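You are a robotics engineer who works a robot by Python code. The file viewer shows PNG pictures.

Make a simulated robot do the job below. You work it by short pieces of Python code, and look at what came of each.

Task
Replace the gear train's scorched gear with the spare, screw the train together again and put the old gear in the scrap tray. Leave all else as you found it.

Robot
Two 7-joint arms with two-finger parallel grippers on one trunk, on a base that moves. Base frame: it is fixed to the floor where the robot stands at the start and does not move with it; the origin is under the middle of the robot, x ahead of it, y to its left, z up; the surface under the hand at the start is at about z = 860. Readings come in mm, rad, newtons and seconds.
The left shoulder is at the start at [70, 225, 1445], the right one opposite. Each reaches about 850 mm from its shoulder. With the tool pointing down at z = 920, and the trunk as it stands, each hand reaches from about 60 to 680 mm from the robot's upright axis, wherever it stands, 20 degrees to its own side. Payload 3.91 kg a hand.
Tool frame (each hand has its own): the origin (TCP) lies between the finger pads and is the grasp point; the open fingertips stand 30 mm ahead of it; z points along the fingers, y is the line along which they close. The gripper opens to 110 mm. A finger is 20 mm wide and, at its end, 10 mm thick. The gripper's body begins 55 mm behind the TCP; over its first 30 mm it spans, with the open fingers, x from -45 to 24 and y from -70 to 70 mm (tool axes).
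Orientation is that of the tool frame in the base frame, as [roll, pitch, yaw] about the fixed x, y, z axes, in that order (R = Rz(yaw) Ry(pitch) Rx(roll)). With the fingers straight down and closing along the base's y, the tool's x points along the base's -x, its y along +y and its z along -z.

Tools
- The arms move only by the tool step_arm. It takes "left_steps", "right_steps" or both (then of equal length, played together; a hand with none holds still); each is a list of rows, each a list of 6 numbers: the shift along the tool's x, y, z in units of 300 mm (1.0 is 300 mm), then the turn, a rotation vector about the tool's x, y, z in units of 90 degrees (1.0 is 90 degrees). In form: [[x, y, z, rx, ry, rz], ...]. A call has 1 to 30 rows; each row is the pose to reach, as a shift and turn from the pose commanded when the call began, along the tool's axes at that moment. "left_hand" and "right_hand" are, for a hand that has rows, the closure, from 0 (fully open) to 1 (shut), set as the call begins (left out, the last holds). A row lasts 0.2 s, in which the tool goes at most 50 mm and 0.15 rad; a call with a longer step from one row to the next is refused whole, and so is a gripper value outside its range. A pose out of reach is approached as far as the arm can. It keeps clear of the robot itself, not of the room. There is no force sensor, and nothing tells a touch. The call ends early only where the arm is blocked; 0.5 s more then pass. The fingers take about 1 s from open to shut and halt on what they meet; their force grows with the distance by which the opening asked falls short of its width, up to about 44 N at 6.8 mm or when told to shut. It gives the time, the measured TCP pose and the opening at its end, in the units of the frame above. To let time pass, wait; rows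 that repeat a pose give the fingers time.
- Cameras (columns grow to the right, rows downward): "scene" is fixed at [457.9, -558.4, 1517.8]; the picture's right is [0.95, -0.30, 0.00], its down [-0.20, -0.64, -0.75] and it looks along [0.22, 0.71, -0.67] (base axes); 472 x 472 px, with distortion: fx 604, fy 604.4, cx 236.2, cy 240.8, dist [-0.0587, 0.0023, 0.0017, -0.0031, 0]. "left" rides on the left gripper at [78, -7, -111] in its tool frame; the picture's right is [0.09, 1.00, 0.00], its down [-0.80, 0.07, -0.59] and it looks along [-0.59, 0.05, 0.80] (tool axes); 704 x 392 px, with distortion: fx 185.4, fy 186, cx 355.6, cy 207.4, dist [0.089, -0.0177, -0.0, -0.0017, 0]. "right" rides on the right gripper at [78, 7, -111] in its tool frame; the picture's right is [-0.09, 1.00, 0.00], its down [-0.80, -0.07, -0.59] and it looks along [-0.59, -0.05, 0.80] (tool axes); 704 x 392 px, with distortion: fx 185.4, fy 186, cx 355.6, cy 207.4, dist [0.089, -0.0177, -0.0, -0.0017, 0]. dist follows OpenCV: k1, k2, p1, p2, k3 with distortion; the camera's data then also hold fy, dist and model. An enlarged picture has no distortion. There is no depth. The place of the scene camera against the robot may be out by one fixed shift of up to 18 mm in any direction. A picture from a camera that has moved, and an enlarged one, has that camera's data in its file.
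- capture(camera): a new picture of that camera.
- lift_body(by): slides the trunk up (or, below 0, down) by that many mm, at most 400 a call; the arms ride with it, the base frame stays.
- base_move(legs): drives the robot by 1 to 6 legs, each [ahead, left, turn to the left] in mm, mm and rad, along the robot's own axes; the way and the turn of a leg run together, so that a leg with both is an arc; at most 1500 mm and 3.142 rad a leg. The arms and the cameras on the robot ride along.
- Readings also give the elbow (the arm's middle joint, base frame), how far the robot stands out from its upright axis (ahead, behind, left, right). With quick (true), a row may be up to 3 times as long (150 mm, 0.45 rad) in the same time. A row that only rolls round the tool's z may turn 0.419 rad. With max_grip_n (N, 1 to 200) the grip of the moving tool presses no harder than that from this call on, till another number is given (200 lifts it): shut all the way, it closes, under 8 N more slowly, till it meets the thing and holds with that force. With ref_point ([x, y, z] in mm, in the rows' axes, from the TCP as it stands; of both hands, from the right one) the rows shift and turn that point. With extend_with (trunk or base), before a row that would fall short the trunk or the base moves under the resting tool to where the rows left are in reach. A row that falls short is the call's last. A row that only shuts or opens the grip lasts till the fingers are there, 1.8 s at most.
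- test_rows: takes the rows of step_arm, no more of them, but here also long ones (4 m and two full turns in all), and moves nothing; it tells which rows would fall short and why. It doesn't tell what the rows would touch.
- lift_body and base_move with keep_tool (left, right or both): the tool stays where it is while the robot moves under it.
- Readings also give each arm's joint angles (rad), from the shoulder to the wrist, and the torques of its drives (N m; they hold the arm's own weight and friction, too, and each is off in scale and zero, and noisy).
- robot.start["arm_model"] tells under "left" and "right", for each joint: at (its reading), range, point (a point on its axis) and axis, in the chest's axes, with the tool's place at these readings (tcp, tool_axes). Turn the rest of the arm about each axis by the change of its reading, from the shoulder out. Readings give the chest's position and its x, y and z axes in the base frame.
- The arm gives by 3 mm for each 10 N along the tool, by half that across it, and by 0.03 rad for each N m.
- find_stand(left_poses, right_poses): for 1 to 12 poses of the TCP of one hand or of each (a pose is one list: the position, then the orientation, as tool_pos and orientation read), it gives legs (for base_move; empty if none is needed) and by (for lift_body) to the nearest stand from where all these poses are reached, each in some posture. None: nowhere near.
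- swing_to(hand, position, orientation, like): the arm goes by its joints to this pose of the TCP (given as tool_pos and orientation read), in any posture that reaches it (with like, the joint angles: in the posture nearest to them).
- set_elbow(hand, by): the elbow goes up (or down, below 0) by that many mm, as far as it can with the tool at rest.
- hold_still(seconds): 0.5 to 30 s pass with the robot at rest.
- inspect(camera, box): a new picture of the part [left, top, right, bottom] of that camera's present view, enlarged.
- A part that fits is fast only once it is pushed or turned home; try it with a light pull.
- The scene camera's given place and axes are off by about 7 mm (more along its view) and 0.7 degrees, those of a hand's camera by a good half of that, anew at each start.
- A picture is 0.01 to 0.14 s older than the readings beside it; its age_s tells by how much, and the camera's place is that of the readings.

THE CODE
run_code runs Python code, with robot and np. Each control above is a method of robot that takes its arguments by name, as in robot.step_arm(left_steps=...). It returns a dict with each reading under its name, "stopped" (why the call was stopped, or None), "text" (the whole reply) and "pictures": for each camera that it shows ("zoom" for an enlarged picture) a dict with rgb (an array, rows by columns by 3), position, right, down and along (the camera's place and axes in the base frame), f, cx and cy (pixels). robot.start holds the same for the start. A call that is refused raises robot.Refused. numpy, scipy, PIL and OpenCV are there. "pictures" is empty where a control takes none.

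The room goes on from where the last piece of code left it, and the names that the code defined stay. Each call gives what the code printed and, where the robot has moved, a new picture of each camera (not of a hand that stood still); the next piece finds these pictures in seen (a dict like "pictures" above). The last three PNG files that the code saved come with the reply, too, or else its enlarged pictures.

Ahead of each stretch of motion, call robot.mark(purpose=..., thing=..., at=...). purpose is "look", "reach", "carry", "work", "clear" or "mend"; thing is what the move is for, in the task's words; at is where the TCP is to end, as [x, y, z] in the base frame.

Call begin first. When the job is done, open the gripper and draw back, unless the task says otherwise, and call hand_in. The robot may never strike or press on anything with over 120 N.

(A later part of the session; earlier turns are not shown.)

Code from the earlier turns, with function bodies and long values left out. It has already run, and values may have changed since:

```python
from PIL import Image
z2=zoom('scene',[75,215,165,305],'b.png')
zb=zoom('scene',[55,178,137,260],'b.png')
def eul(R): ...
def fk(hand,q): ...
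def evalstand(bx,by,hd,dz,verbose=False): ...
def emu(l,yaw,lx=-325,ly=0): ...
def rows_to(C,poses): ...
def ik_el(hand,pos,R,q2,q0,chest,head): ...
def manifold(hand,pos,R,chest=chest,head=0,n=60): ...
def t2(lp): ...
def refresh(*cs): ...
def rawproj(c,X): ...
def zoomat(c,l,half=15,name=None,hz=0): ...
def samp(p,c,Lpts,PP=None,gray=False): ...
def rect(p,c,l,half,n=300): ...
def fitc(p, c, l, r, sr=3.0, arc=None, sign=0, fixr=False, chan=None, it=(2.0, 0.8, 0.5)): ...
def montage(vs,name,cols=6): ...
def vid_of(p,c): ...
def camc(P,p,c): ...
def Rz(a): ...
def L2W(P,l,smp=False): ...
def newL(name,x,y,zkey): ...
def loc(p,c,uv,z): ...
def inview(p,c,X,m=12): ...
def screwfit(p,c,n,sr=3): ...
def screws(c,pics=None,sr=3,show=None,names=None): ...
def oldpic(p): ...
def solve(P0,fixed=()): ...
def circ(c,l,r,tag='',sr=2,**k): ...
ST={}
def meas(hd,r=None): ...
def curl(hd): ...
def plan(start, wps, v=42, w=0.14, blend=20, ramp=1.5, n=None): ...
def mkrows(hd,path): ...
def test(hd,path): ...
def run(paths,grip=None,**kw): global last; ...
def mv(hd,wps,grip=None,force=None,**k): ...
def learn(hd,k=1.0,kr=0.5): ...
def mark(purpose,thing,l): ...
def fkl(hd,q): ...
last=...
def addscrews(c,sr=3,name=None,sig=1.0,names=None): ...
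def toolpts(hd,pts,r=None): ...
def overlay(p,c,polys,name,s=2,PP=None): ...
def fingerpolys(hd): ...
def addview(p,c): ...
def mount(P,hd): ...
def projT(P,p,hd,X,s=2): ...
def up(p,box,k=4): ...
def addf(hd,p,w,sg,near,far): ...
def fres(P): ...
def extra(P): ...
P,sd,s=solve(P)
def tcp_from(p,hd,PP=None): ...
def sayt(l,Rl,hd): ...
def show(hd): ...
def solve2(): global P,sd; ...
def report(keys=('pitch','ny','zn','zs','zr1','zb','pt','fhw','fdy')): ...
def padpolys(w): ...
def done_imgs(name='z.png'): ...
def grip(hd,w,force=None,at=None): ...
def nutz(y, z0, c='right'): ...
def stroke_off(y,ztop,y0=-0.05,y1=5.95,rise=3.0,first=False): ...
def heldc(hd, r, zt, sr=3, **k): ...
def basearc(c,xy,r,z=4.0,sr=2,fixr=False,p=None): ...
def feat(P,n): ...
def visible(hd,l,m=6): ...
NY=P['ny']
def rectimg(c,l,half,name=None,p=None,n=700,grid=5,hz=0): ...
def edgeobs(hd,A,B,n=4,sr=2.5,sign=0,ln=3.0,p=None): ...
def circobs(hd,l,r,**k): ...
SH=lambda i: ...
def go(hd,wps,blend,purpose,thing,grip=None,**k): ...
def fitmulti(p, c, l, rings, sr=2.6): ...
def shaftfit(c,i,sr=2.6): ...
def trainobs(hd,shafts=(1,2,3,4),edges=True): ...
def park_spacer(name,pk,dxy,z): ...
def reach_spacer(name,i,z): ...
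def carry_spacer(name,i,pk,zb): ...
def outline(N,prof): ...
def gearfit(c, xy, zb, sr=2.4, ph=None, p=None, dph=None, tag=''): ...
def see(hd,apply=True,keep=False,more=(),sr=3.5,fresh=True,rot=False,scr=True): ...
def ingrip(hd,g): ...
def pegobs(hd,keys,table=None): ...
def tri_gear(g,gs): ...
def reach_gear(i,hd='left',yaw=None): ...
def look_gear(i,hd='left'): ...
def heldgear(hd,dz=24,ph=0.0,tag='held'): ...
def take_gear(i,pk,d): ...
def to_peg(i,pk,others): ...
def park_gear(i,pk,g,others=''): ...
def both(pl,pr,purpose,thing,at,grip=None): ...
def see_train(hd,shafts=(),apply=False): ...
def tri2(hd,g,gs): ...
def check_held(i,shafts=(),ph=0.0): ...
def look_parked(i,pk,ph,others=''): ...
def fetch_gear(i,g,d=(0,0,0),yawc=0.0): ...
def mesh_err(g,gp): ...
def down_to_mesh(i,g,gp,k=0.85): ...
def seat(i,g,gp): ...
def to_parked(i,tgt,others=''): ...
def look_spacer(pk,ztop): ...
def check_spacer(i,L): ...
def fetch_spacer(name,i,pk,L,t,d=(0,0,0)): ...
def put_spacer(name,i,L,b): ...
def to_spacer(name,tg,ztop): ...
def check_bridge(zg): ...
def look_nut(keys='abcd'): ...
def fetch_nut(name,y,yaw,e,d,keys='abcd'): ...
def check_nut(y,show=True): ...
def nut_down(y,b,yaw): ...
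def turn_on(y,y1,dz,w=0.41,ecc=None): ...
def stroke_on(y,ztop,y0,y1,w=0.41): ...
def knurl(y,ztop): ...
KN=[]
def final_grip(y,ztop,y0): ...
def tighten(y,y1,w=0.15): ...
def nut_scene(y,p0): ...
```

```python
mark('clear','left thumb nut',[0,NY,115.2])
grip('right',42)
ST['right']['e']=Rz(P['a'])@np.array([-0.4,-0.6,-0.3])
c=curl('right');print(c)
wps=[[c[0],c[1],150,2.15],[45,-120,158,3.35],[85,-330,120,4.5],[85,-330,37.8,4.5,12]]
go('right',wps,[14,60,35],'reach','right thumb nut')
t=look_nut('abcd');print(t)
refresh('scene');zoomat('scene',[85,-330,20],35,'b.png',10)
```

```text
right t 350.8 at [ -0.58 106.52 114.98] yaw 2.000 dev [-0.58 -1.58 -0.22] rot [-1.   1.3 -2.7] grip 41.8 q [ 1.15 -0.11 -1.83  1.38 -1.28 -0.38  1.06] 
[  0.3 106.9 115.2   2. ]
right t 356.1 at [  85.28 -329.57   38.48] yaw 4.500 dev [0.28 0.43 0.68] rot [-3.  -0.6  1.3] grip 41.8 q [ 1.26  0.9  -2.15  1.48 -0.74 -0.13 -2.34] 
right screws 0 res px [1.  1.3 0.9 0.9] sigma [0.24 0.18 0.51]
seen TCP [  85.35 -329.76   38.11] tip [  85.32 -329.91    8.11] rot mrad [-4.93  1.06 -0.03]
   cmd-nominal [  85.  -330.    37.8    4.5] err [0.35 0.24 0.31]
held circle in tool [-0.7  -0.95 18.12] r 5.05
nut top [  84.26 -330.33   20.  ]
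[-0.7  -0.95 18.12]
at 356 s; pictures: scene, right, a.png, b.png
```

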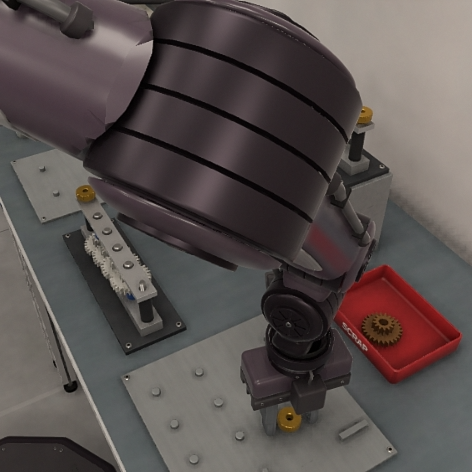

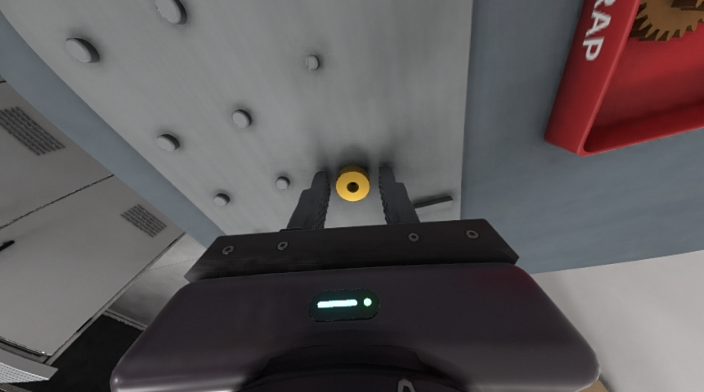

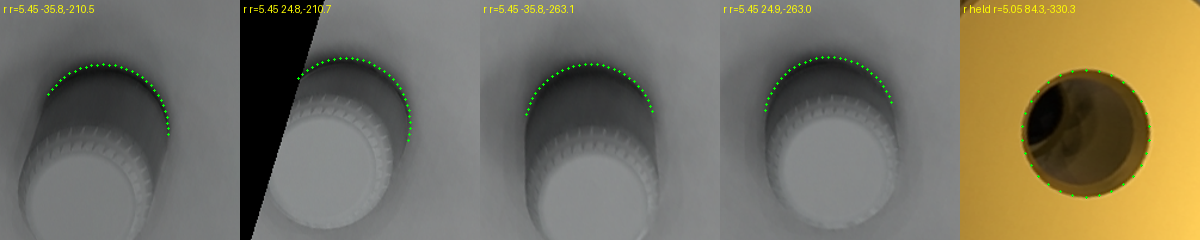

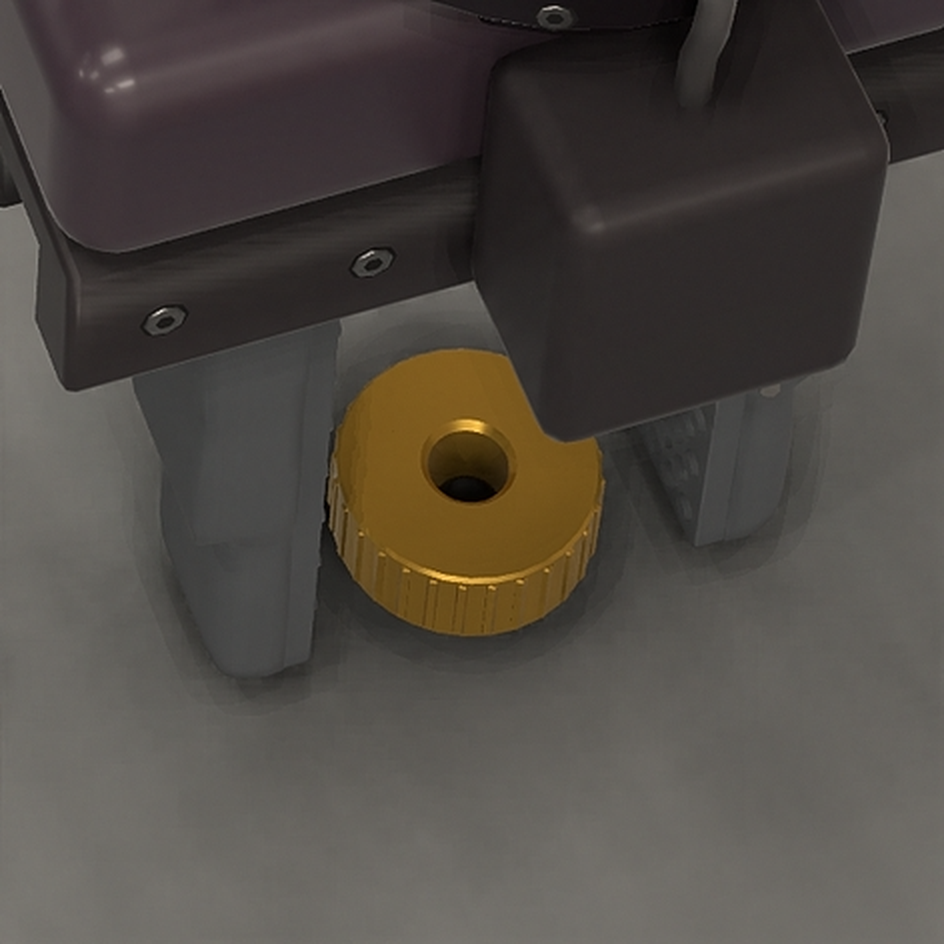

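```python
b=fetch_nut('right thumb nut',-NY,5.85,[-0.3,0,-0.2],[-0.9,-0.5,0.0],'abcd');print(b)
```

```text
right t 357.9 at [  84.41 -329.37   38.58] yaw 4.500 dev [0.31 1.13 0.78] rot [-0.   1.6 -3.7] grip 26.0 q [ 1.26  0.9  -2.15  1.49 -0.73 -0.13 -2.34] 
right screws 0 res px [0.6 1.2 0.4 0.8] sigma [0.23 0.17 0.46]
seen TCP [  84.23 -329.88   37.76] tip [  84.15 -329.94    7.76] rot mrad [-1.82  2.89  0.05]
   cmd-nominal [  84.1 -330.5   37.8    4.5] err [ 0.13  0.62 -0.04]
held circle in tool [ 0.15 -0.11 17.76] r 5.06
right t 362.0 at [   0.49 -108.77  130.98] yaw 5.850 dev [ 0.31 -0.71 -0.28] rot [-4.1 -2.2 -1.7] grip 26.0 q [ 1.47  0.5  -2.17  1.98 -1.   -0.33 -2.87] 
right screws 4 res px [0.1 0.3 0.2 0.2] sigma [0.3  0.11 0.14]
seen TCP [   0.24 -108.23  131.35] tip [   0.26 -108.31  101.35] rot mrad [-2.61 -0.66 -1.97]
   cmd-nominal [   0.18 -108.06  131.26    5.85] err [ 0.06 -0.17  0.09]
held circle in tool [ 0.15 -0.12 17.76] r 5.08
nut top [   0.07 -108.32  113.59] bottom [   0.08 -108.36   97.59]
[   0.08 -108.36   97.59]
at 362 s; pictures: scene, right, a.png, b.png
```

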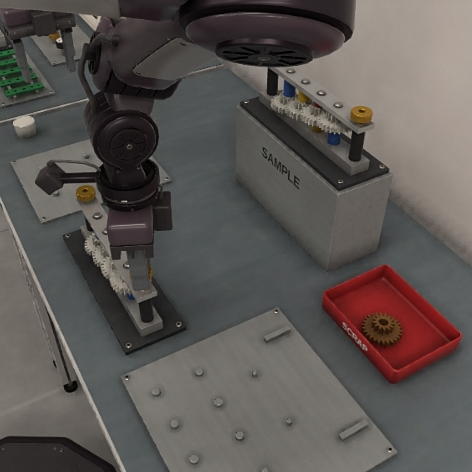

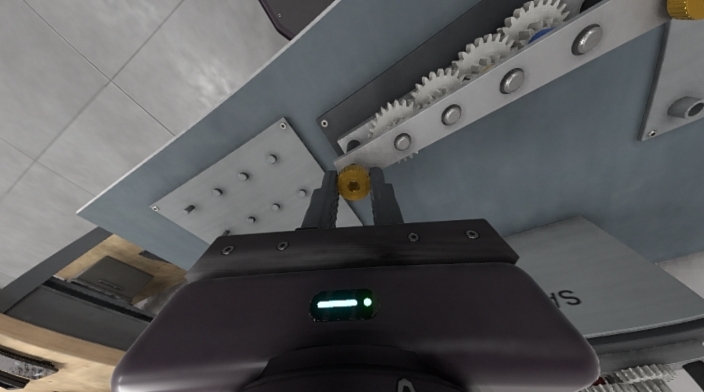

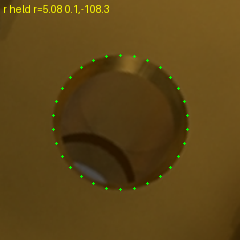

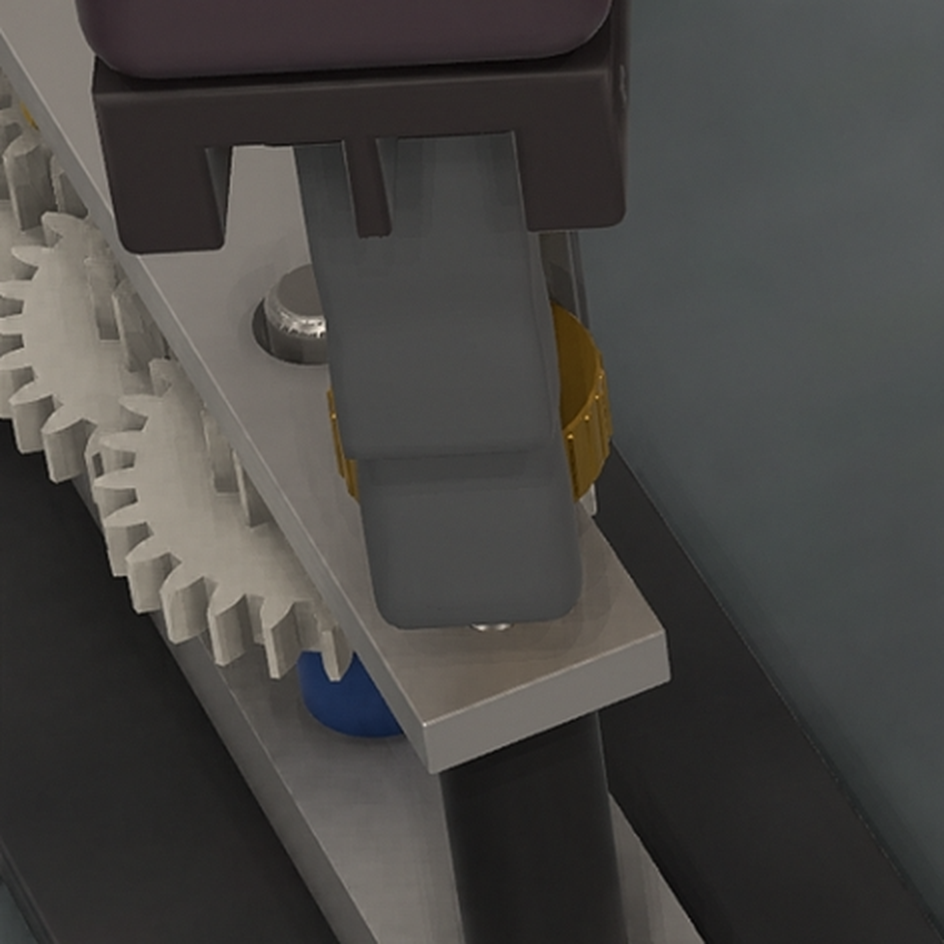

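```python
z=nut_down(-NY,b,5.8);print(z, last['right_joint torques'])
```

```text
right t 363.8 at [   0.25 -107.07  120.68] yaw 5.800 dev [0.17 0.81 1.21] rot [ 0.8 -3.3  1.3] grip 26.0 q [ 1.44  0.5  -2.17  1.96 -0.98 -0.35 -2.84] 
right screws 4 res px [0.2 0.5 0.4 0.2] sigma [0.27 0.1  0.14]
seen TCP [   0.26 -108.22  119.91] tip [   0.35 -108.2    89.91] rot mrad [ 0.73 -2.84  2.07]
   cmd-nominal [   0.08 -107.89  119.47    5.8 ] err [ 0.18 -0.34  0.44]
held circle in tool [ 0.26 -0.06 17.76] r 5.06
nut top [   0.06 -108.15  102.15] bottom [   0.1  -108.13   86.15]
nut top [   0.02 -108.07  102.33] r 5.06
102.32861204323262 [16.4, -2.08, 3.88, 3.78, 0.23, 0.39, 0.04]
at 364 s; pictures: scene, right, b.png, a.png
```

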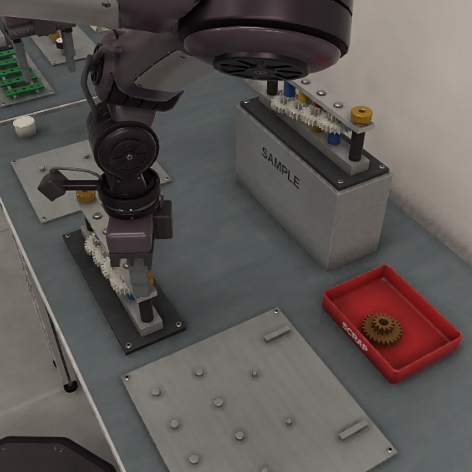

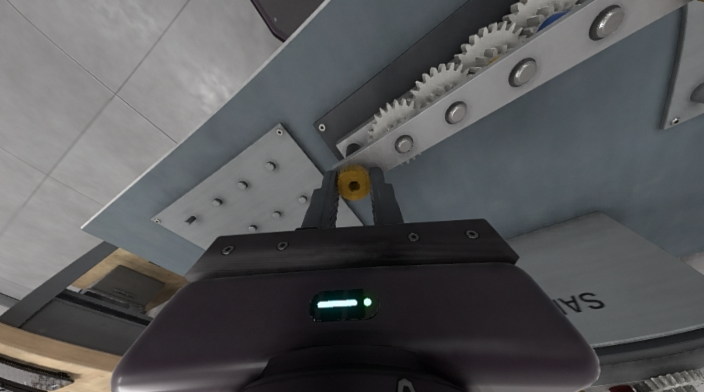

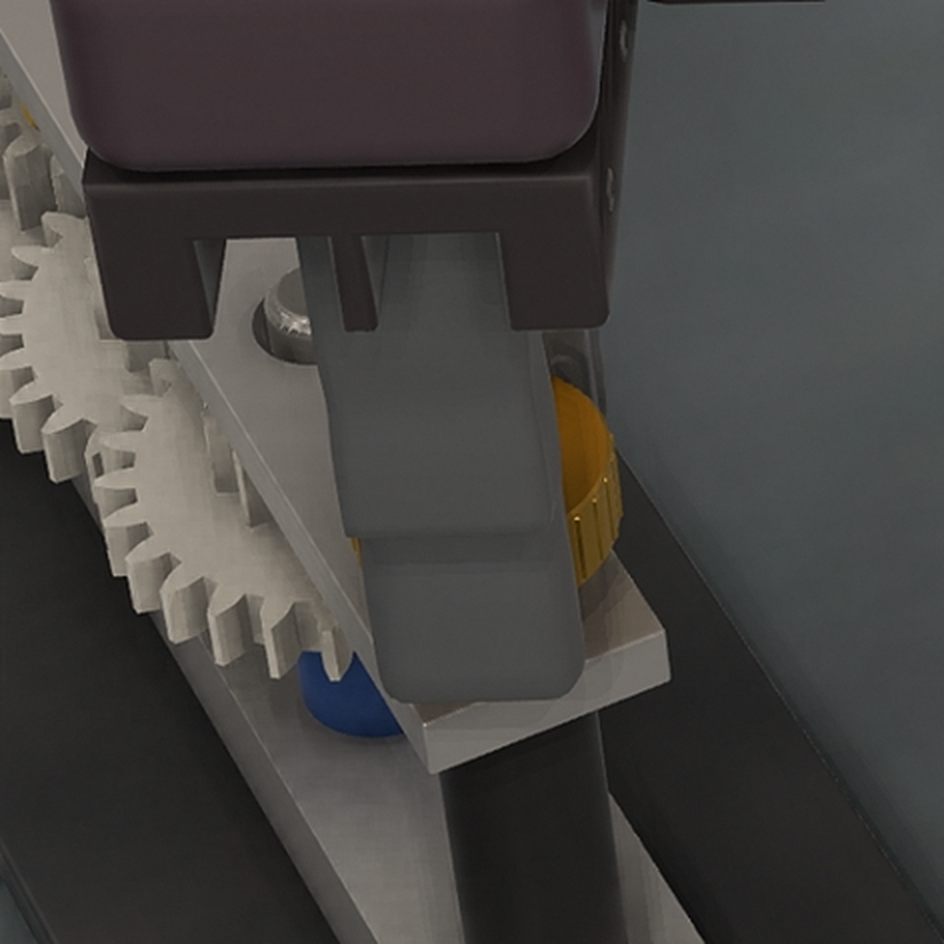

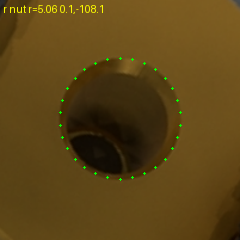

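```python
c=curl('right');path=plan(c,[[c[0],c[1],c[2]-1.6,0.0]],w=0.3,ramp=1.5);print(test('right',path))
mark('work','right thumb nut',[0,-NY,c[2]-1.6])
turn_on(-NY,0.0,1.6,w=0.3)
print('torque',last['right_joint torques'])
see('right',apply=False);zt=nutz(-NY,101.2)[2]
refresh('scene');zoomat('scene',[0,-NY,95],25,'b.png',10)
```

```text
every row is in reach
right t 368.3 at [   0.09 -107.34  118.58] yaw 0.000 dev [0.01 0.54 0.71] rot [ 1.  -1.8 -0.7] grip 26.0 q [ 0.99  0.64 -1.64  1.9  -1.3  -0.57  2.77] 
torque [13.41, -0.87, 2.92, 5.21, -0.22, 0.4, 0.01]
right screws 7 res px [0.6 0.2 6.8 0.2 0.4 0.1 0.3] sigma [0.08 0.08 0.05]
seen TCP [   0.25 -108.09  118.77] tip [   0.38 -108.11   88.77] rot mrad [-0.69 -4.43 -1.68]
   cmd-nominal [   0.08 -107.89  117.87    0.  ] err [ 0.17 -0.2   0.89]
nut top [  -0.   -108.13  101.47] r 4.93
at 368 s; pictures: scene, right, a.png, b.png
```

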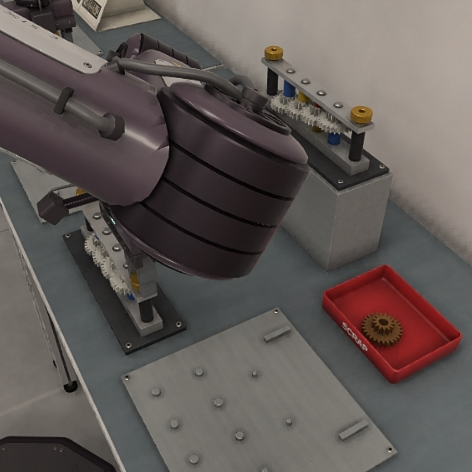

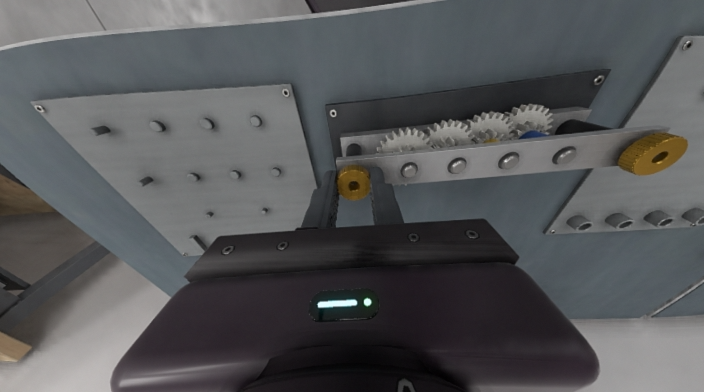

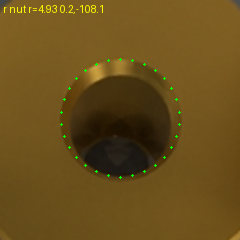

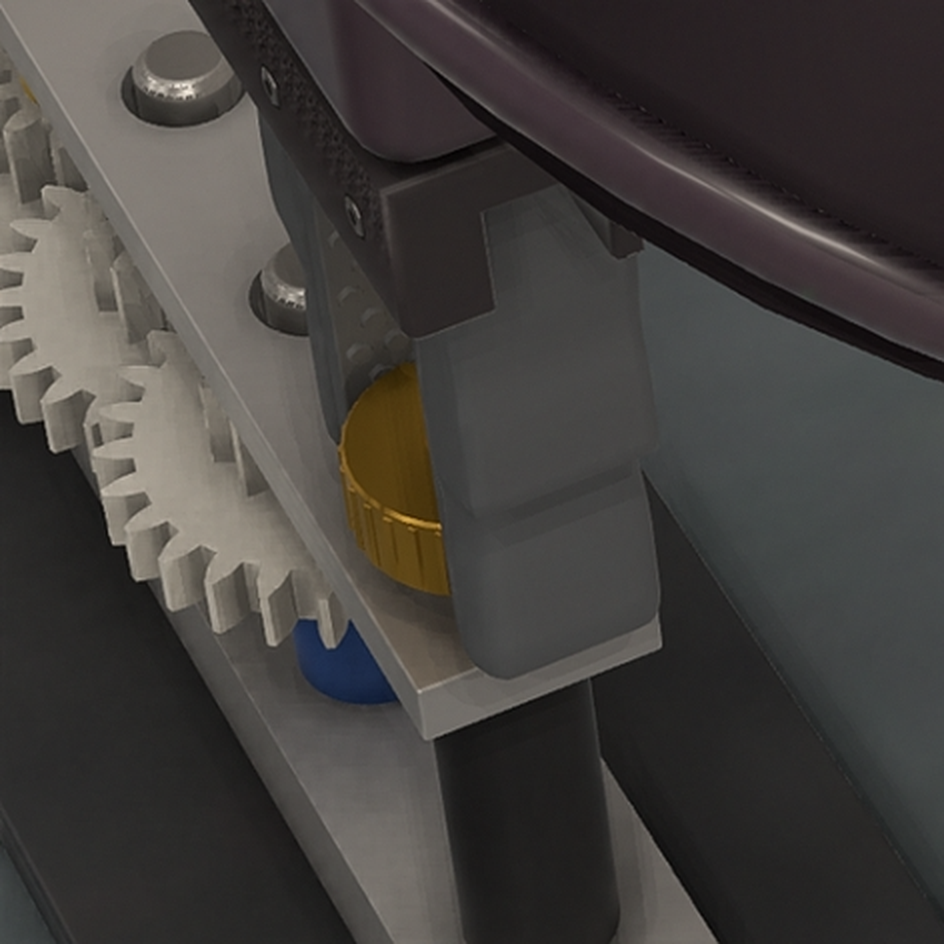

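```python
zt=stroke_on(-NY,101.2,5.9,0.0);print(zt)
```

```text
right t 369.4 at [  -0.8  -107.66  118.18] yaw 0.000 dev [-0.88  0.23  0.31] rot [-0.1 -2.1 -0.7] grip 35.8 q [ 0.99  0.64 -1.64  1.9  -1.3  -0.57  2.77] 
right t 373.0 at [   0.03 -108.05  119.78] yaw 5.900 dev [0.03 0.05 0.58] rot [-1.4  1.2  5.3] grip 35.8 q [ 1.55  0.43 -2.3   1.97 -0.88 -0.28 -2.88] 
right t 373.5 at [  -0.41 -107.74  119.38] yaw 5.900 dev [-0.41  0.35  0.18] rot [-4.2  2.7 -2.7] grip 26.9 q [ 1.55  0.42 -2.29  1.97 -0.89 -0.28 -2.88] 
right t 377.1 at [  -0.21 -107.79  117.68] yaw 0.000 dev [-0.21  0.31 -0.15] rot [-0.2 -1.1  1.3] grip 26.5 q [ 1.    0.65 -1.65  1.9  -1.3  -0.57  2.77] 
torque j7 -0.01
right screws 7 res px [ 0.1  0.2 10.8  0.7  0.2  0.   0.1] sigma [0.08 0.08 0.05]
seen TCP [  -0.2  -108.1   117.98] tip [  -0.12 -108.1    87.98] rot mrad [-0.08 -2.83  2.03]
   cmd-nominal [  -0.   -108.1   117.83    0.  ] err [-0.2  -0.    0.16]
nut top [  -0.01 -108.17  100.1 ] r 5.05
100.09546570668746
at 377 s; pictures: scene, a.png
```

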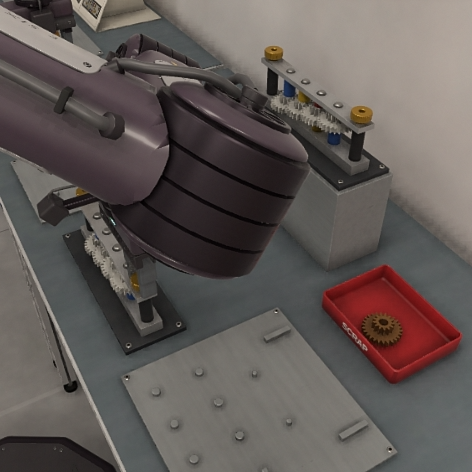

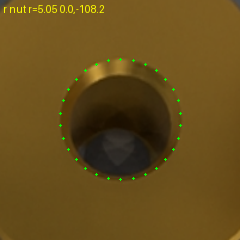

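```python
zt=stroke_on(-NY,100.05,5.9,0.0);print(zt)
if 98.3<zt<99.5:
    zt=stroke_on(-NY,98.85,5.9,0.0);print(zt)
```

```text
right t 378.0 at [  -0.41 -107.74  118.08] yaw 0.000 dev [-0.41  0.35  0.25] rot [-1.3 -1.3  1.3] grip 35.7 q [ 1.    0.64 -1.65  1.91 -1.3  -0.56  2.77] 
right t 381.6 at [   0.21 -108.19  118.08] yaw 5.900 dev [ 0.21 -0.09  0.03] rot [-1.1 -2.9  3.3] grip 35.7 q [ 1.54  0.41 -2.31  1.96 -0.87 -0.29 -2.88] 
right t 382.4 at [  -0.02 -107.83  117.68] yaw 5.900 dev [-0.02  0.26 -0.37] rot [-3.  -2.5  3.3] grip 26.5 q [ 1.54  0.41 -2.31  1.96 -0.87 -0.29 -2.88] 
right t 386.0 at [   0.63 -108.59  116.18] yaw 0.000 dev [ 0.63 -0.5  -0.5 ] rot [-1.9 -3.5 -1.7] grip 26.5 q [ 1.    0.64 -1.65  1.9  -1.29 -0.57  2.76] 
torque j7 -0.01
right screws 7 res px [0.5 0.2 8.5 0.5 0.  0.1 0.1] sigma [0.08 0.08 0.05]
seen TCP [  -0.   -108.01  116.75] tip [   0.08 -108.09   86.75] rot mrad [-2.75 -2.77 -2.23]
   cmd-nominal [  -0.   -108.1   116.68    0.  ] err [-0.    0.09  0.07]
nut top [  -0.   -108.14   98.89] r 5.05
98.88888794533113
right t 387.0 at [  -0.47 -108.45  116.78] yaw 0.000 dev [-0.47 -0.35  0.1 ] rot [-2.1 -2.5 -1.7] grip 35.4 q [ 1.    0.64 -1.66  1.9  -1.29 -0.57  2.77] 
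right t 390.5 at [  -0.65 -107.9   116.68] yaw 5.900 dev [-0.65  0.2  -0.17] rot [-2.4  1.4  5.3] grip 35.4 q [ 1.56  0.4  -2.33  1.97 -0.85 -0.28 -2.87] 
right t 391.2 at [  -0.1  -107.71  116.18] yaw 5.900 dev [-0.1   0.38 -0.67] rot [-2.4  1.4  5.3] grip 26.2 q [ 1.56  0.4  -2.33  1.97 -0.85 -0.28 -2.87] 
right t 394.8 at [  -0.41 -107.74  115.88] yaw 0.000 dev [-0.41  0.35  0.4 ] rot [-1.1 -2.3 -5.7] grip 25.8 q [ 0.95  0.65 -1.59  1.89 -1.32 -0.59  2.75] 
torque j7 0.01
right screws 6 res px [ 0.2  0.   0.1  0.   0.3 46.7] sigma [0.31 0.09 0.14]
seen TCP [  -0.19 -107.96  115.43] tip [  -0.15 -108.02   85.43] rot mrad [-1.93 -1.23 -4.22]
   cmd-nominal [  -0.   -108.1   115.48    0.  ] err [-0.19  0.13 -0.05]
nut top [   0.   -108.08   97.64] r 5.06
97.63785126374836
at 395 s; pictures: scene, a.png
```

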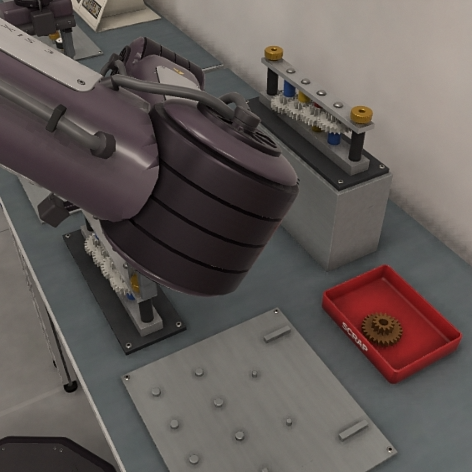

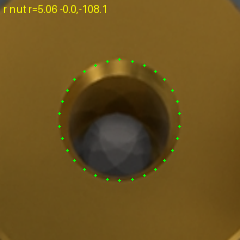

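```python
final_grip(-NY,97.6,5.9)
tq=tighten(-NY,2.1,w=0.25)
print(last['right_joint torques'])
try: nut_scene(-NY,z2)
except Exception as ex: print(ex)
```

```text
right t 395.9 at [  -0.32 -108.28  115.98] yaw 0.000 dev [-0.32 -0.18  0.5 ] rot [-4.5 -1.   0.3] grip 35.8 q [ 0.95  0.65 -1.59  1.89 -1.32 -0.59  2.74] 
right t 399.5 at [  -0.28 -108.08  115.98] yaw 5.900 dev [-0.28  0.02  0.38] rot [-5.2 -3.2  2.3] grip 35.8 q [ 1.52  0.41 -2.3   1.95 -0.87 -0.3  -2.89] 
right t 400.2 at [  -0.78 -107.56  115.48] yaw 5.900 dev [-0.78  0.54 -0.12] rot [-2.9 -1.6  2.3] grip 26.9 q [ 1.52  0.41 -2.3   1.95 -0.87 -0.3  -2.89] 
right screws 4 res px [0.5 0.5 0.2 0.1] sigma [0.26 0.1  0.14]
seen TCP [  -0.39 -107.76  115.13] tip [  -0.41 -107.89   85.13] rot mrad [-4.47  0.51  2.34]
   cmd-nominal [  -0.  -108.1  115.6    5.9] err [-0.39  0.34 -0.47]
right t 404.0 at [  -0.5  -108.13  115.48] yaw 2.100 dev [-0.5  -0.04  0.28] rot [ 1.1  0.3 11.3] grip 25.7 q [ 1.06  0.64 -1.73  1.91 -1.24 -0.54  0.67] 
right screws 3 res px [0.4 0.1 0.3] sigma [0.33 0.33 0.31]
seen TCP [   0.31 -108.75  115.  ] tip [   0.38 -108.74   85.  ] rot mrad [ 0.19 -2.45 12.07]
   cmd-nominal [  -0.  -108.1  115.2    2.1] err [ 0.31 -0.65 -0.2 ]
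nut top [  -0.08 -108.13   97.68] r 4.89
== torque j7 0.3 lag mrad 11.259941973116549 nut above seat 0.28
[15.02, 0.0, 3.7, 5.39, -0.21, 0.17, 0.3]
scene: now [  -0.03 -108.34   97.4 ] start [  -0.07 -108.08   97.4 ] height above start -0.27
at 404 s; pictures: scene, right, a.png, c.png
```

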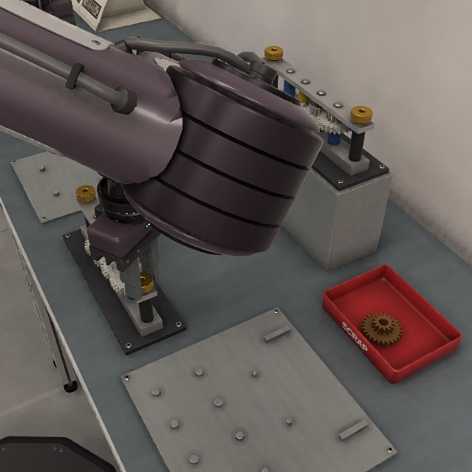

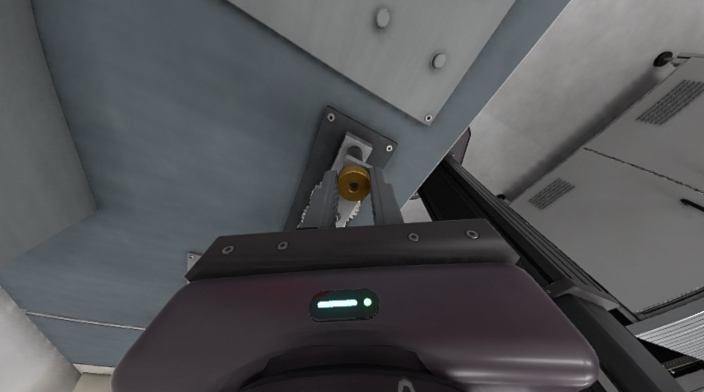

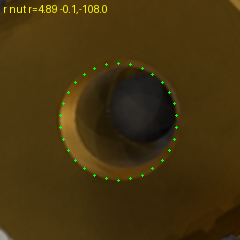

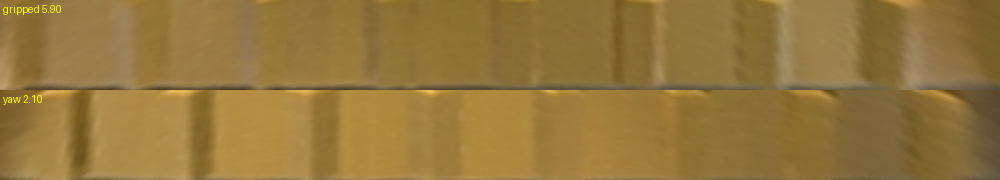

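```python
tq=tighten(-NY,1.76,w=0.12)
print(last['right_joint torques'])
nut_scene(-NY,z2)
```

```text
right t 405.1 at [   0.36 -108.43  115.28] yaw 1.760 dev [ 0.36 -0.33  0.08] rot [-1.6 -1.4 14.3] grip 25.8 q [ 1.02  0.64 -1.68  1.9  -1.28 -0.56  0.99] 
right screws 4 res px [0.2 0.2 0.2 0.1] sigma [0.21 0.3  0.22]
seen TCP [   0.14 -108.89  114.91] tip [   0.18 -108.94   84.91] rot mrad [-1.71 -1.35 14.61]
   cmd-nominal [  -0.   -108.1   115.2     1.76] err [ 0.14 -0.79 -0.29]
nut top [  -0.01 -108.1    97.59] r 4.87
== torque j7 0.39 lag mrad 14.260827050602142 nut above seat 0.19
[15.61, -0.71, 4.53, 4.1, 0.18, 0.03, 0.39]
scene: now [  -0.16 -108.36   97.4 ] start [  -0.07 -108.08   97.4 ] height above start -0.29
at 405 s; pictures: scene, right, a.png, c.png
```

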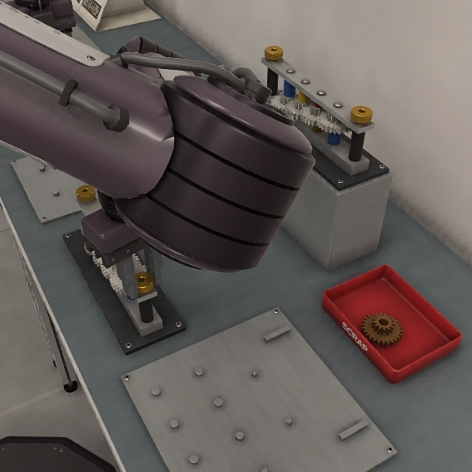

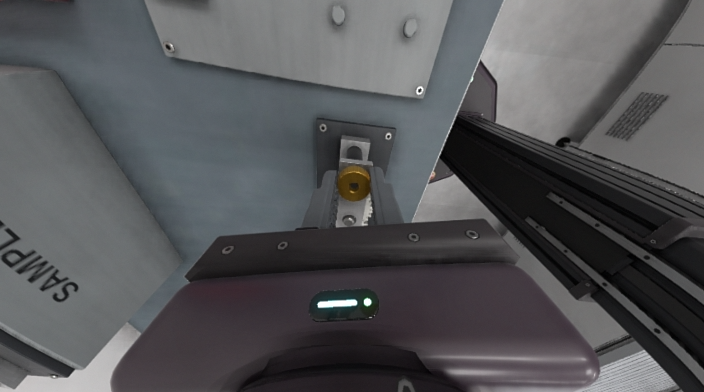

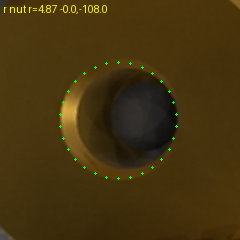

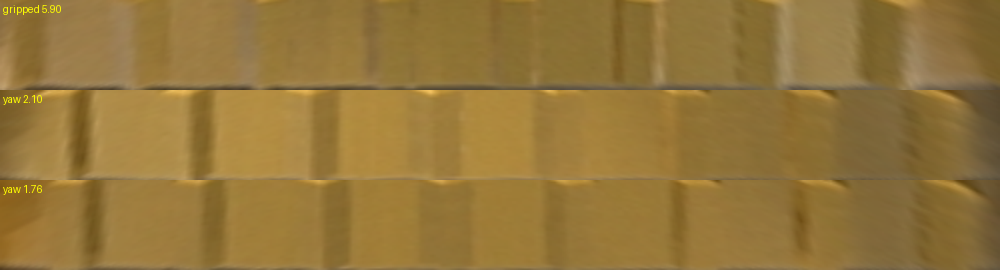

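```python
tq=tighten(-NY,1.25,w=0.12)
print(last['right_joint torques'])
nut_scene(-NY,z2)
```

```text
right t 406.7 at [   0.04 -108.46  115.28] yaw 1.250 dev [ 0.04 -0.36  0.08] rot [-0.9  0.7 17.3] grip 26.0 q [ 1.01  0.64 -1.67  1.9  -1.28 -0.56  1.49] 
right screws 4 res px [0.6 0.3 0.7 0.2] sigma [0.19 0.31 0.24]
seen TCP [  -0.29 -108.99  114.94] tip [  -0.29 -109.     84.94] rot mrad [-0.22  0.06 18.27]
   cmd-nominal [  -0.   -108.1   115.2     1.25] err [-0.29 -0.9  -0.26]
nut top [  -0.01 -108.09   97.53] r 4.87
== torque j7 0.46 lag mrad 17.259941297483408 nut above seat 0.14
[16.9, -1.07, 5.07, 4.36, 0.47, -0.28, 0.46]
scene: now [  -0.15 -108.41   97.4 ] start [  -0.07 -108.08   97.4 ] height above start -0.34
at 407 s; pictures: scene, right, a.png, c.png
```

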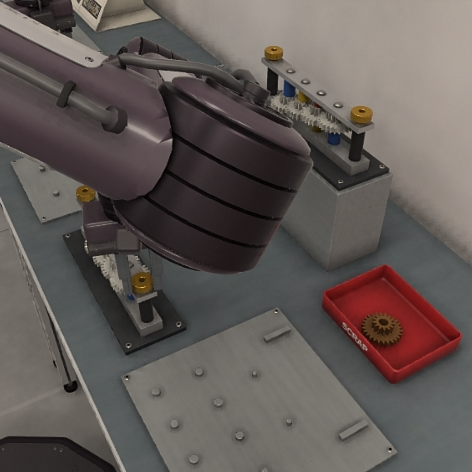

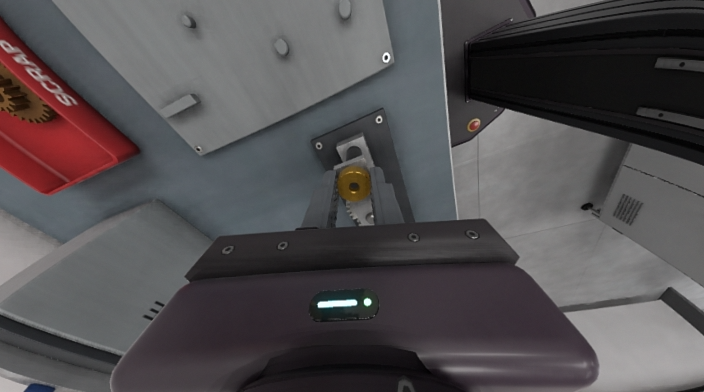

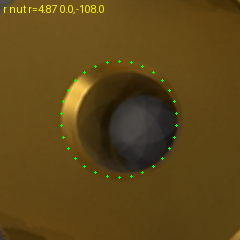

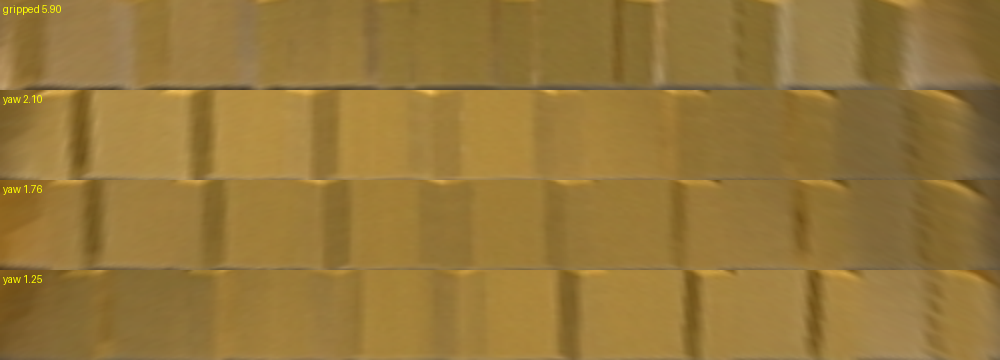

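```python
mark('clear','right thumb nut',[0,-NY,115.2])
grip('right',44)
c=curl('right')
go('right',[[c[0],c[1],165,c[3]],[40,-380,200,c[3]+0.6]],[25],'clear','right thumb nut')
refresh('scene')
zoomat('scene',[0,0,55],125,'a.png',40)
zoomat('scene',[0,-NY,85],30,'b.png',10)
zoomat('scene',[0,NY,85],30,'c.png',10)
```

```text
right t 407.7 at [   1.29 -108.84  115.38] yaw 1.250 dev [ 1.29 -0.75  0.18] rot [-0.8  1.7 -3.7] grip 43.8 q [ 1.01  0.64 -1.67  1.9  -1.28 -0.56  1.51] 
right t 410.1 at [  39.12 -381.19  200.08] yaw 1.850 dev [-0.88 -1.19  0.08] rot [2.3 2.  3.3] grip 43.8 q [ 1.4   1.42 -1.8   1.94 -1.2  -0.17  0.22]
at 410 s; pictures: scene, right, a.png, b.png, c.png
```

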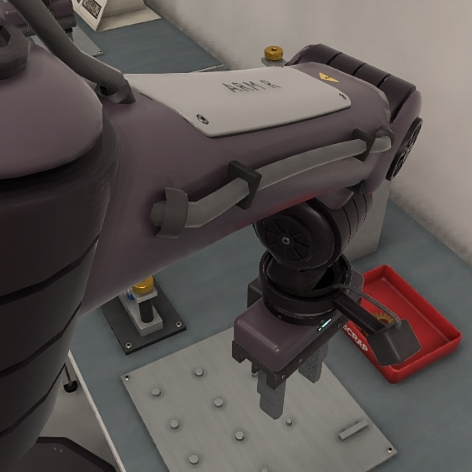

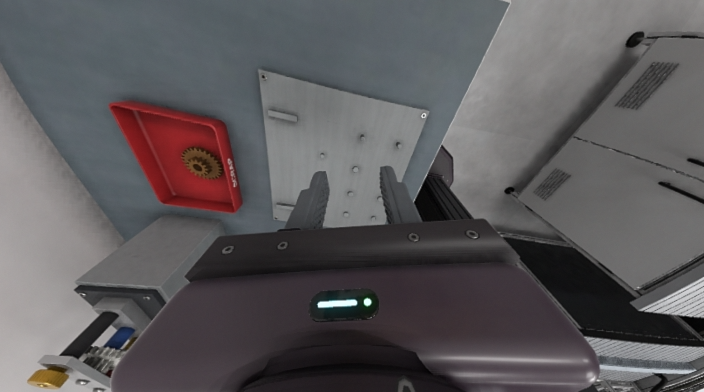

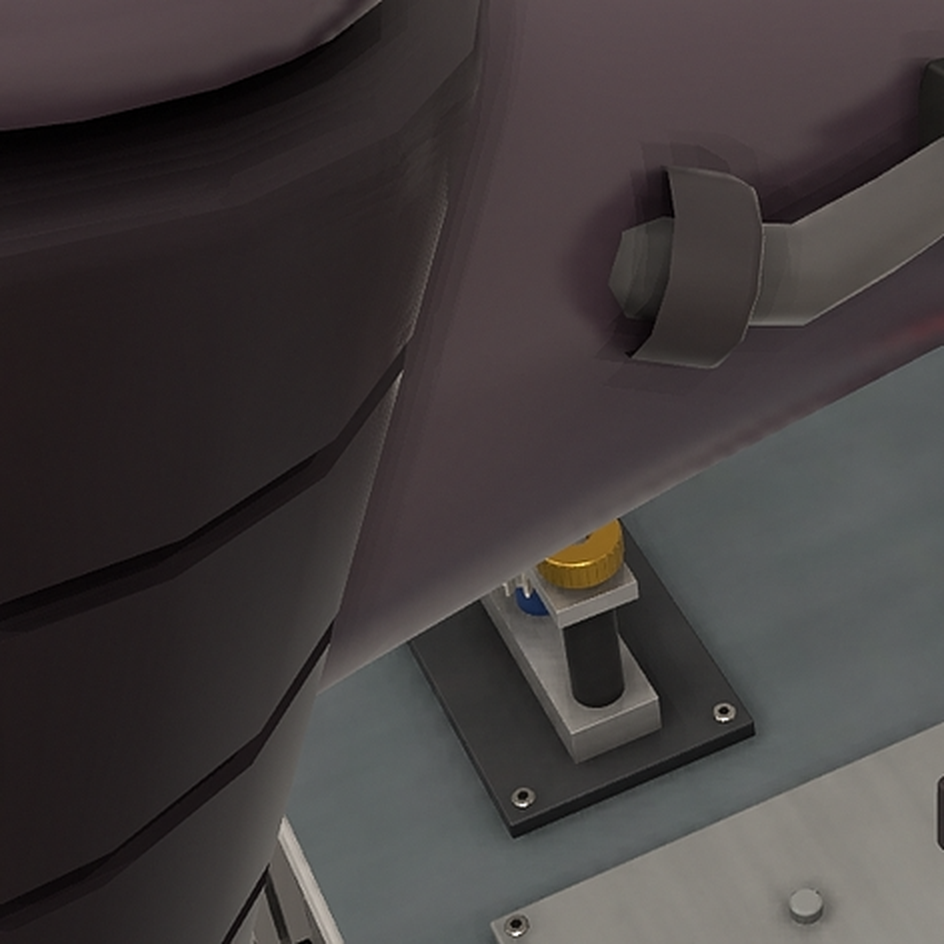

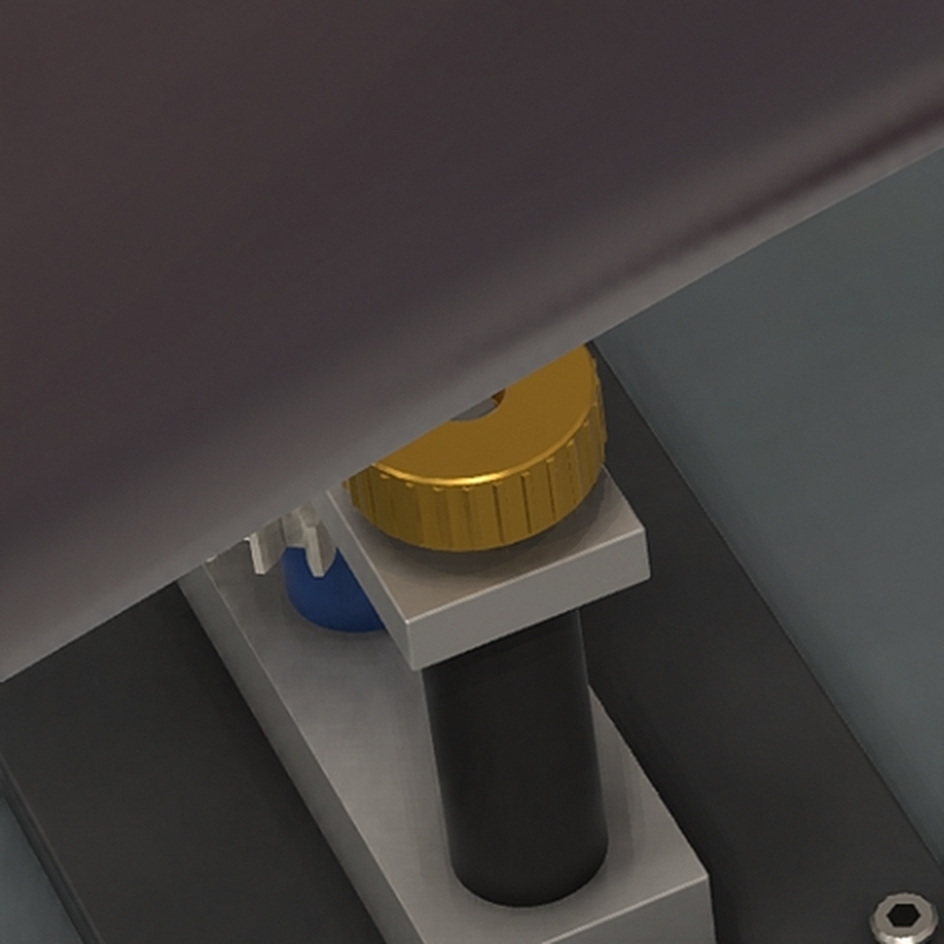

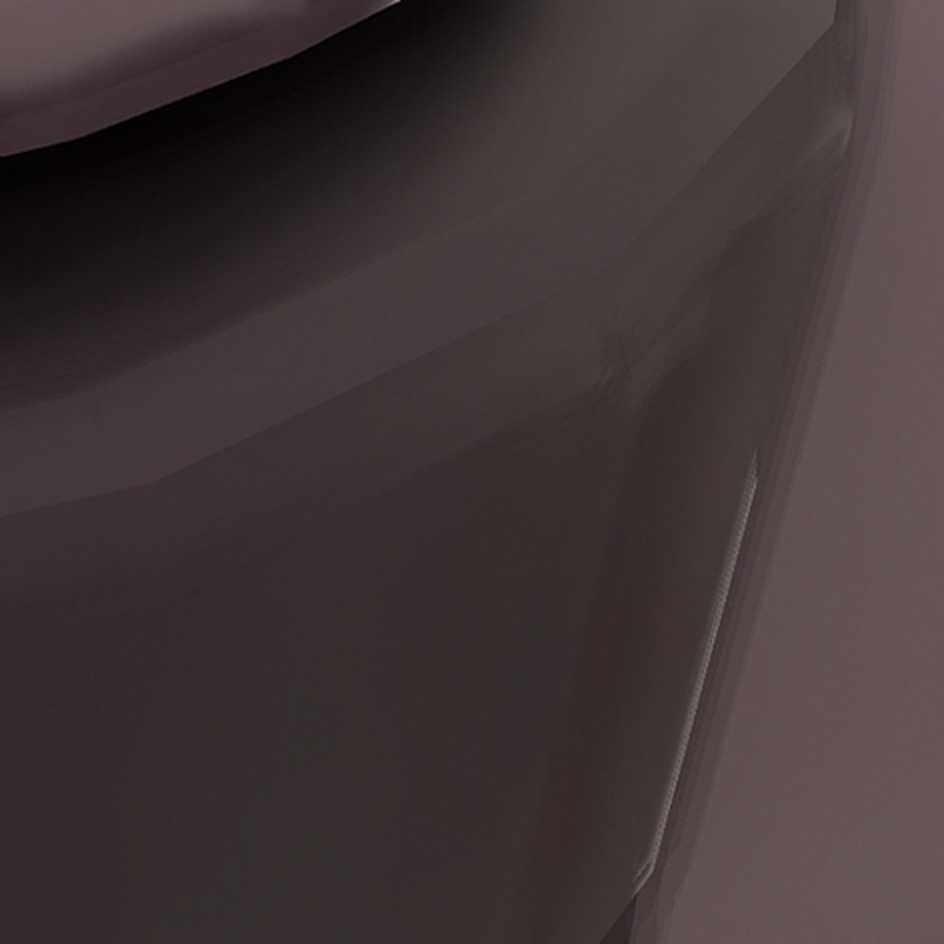

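```python
p=robot.capture(camera='left')['pictures']['left']
Image.fromarray(p['rgb']).resize((1408,784),Image.LANCZOS).save('a.png')
r=robot.inspect(camera='right',box=[95,85,265,230])
Image.fromarray(r['pictures']['zoom']['rgb']).save('b.png')
print(r['text'][:1500])
```

```text
2.82 times; it has an f, cx and cy of its own
at 410 s; pictures: a.png, b.png
```

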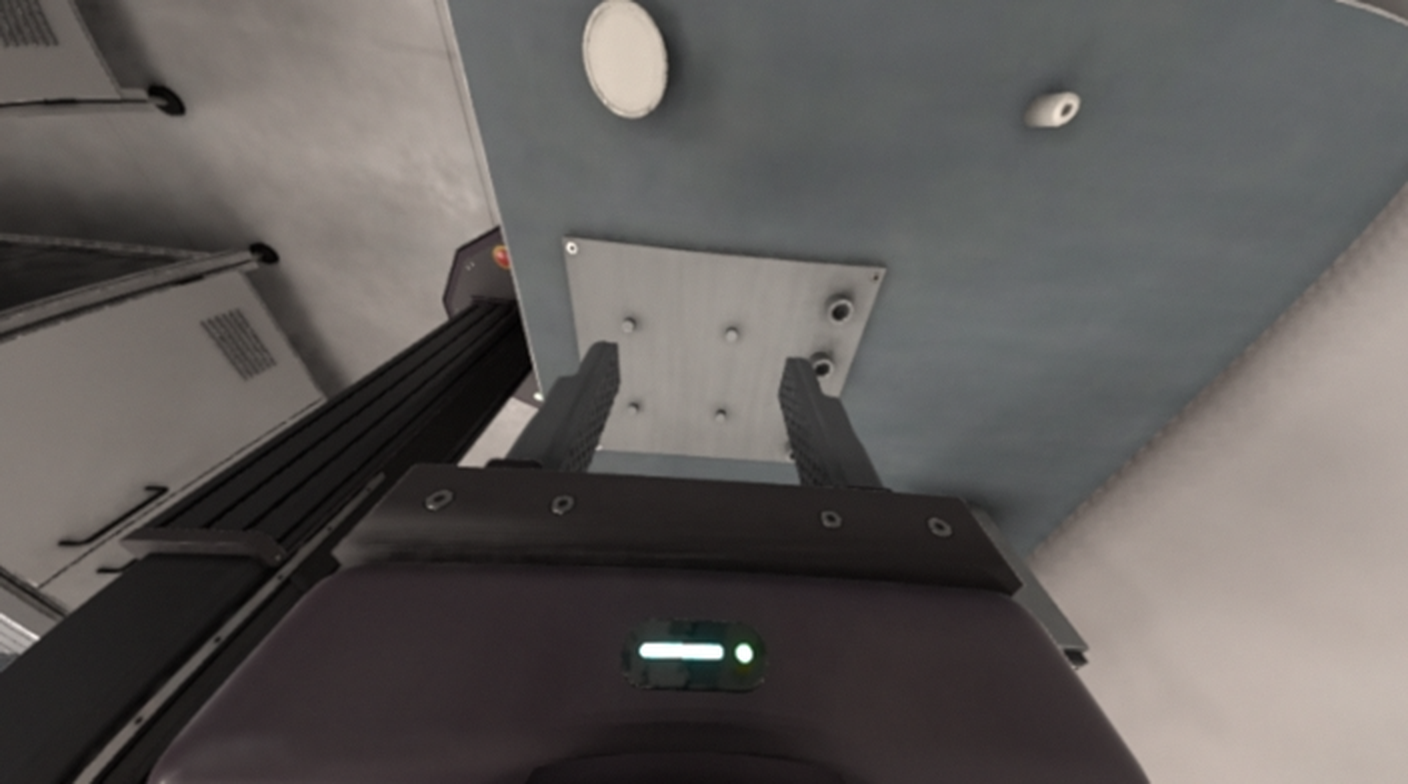

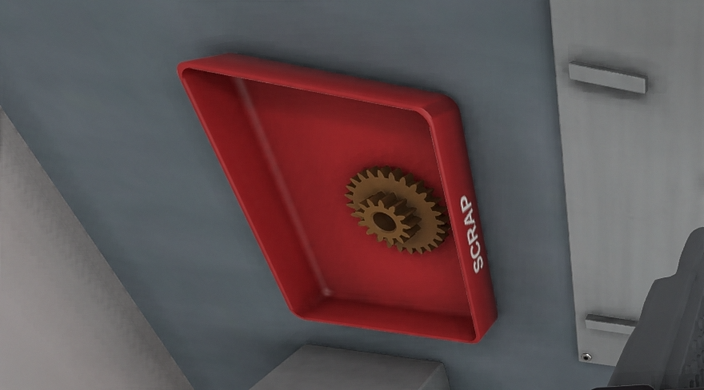

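Request:
hand_in()

```text
Handed in.
```

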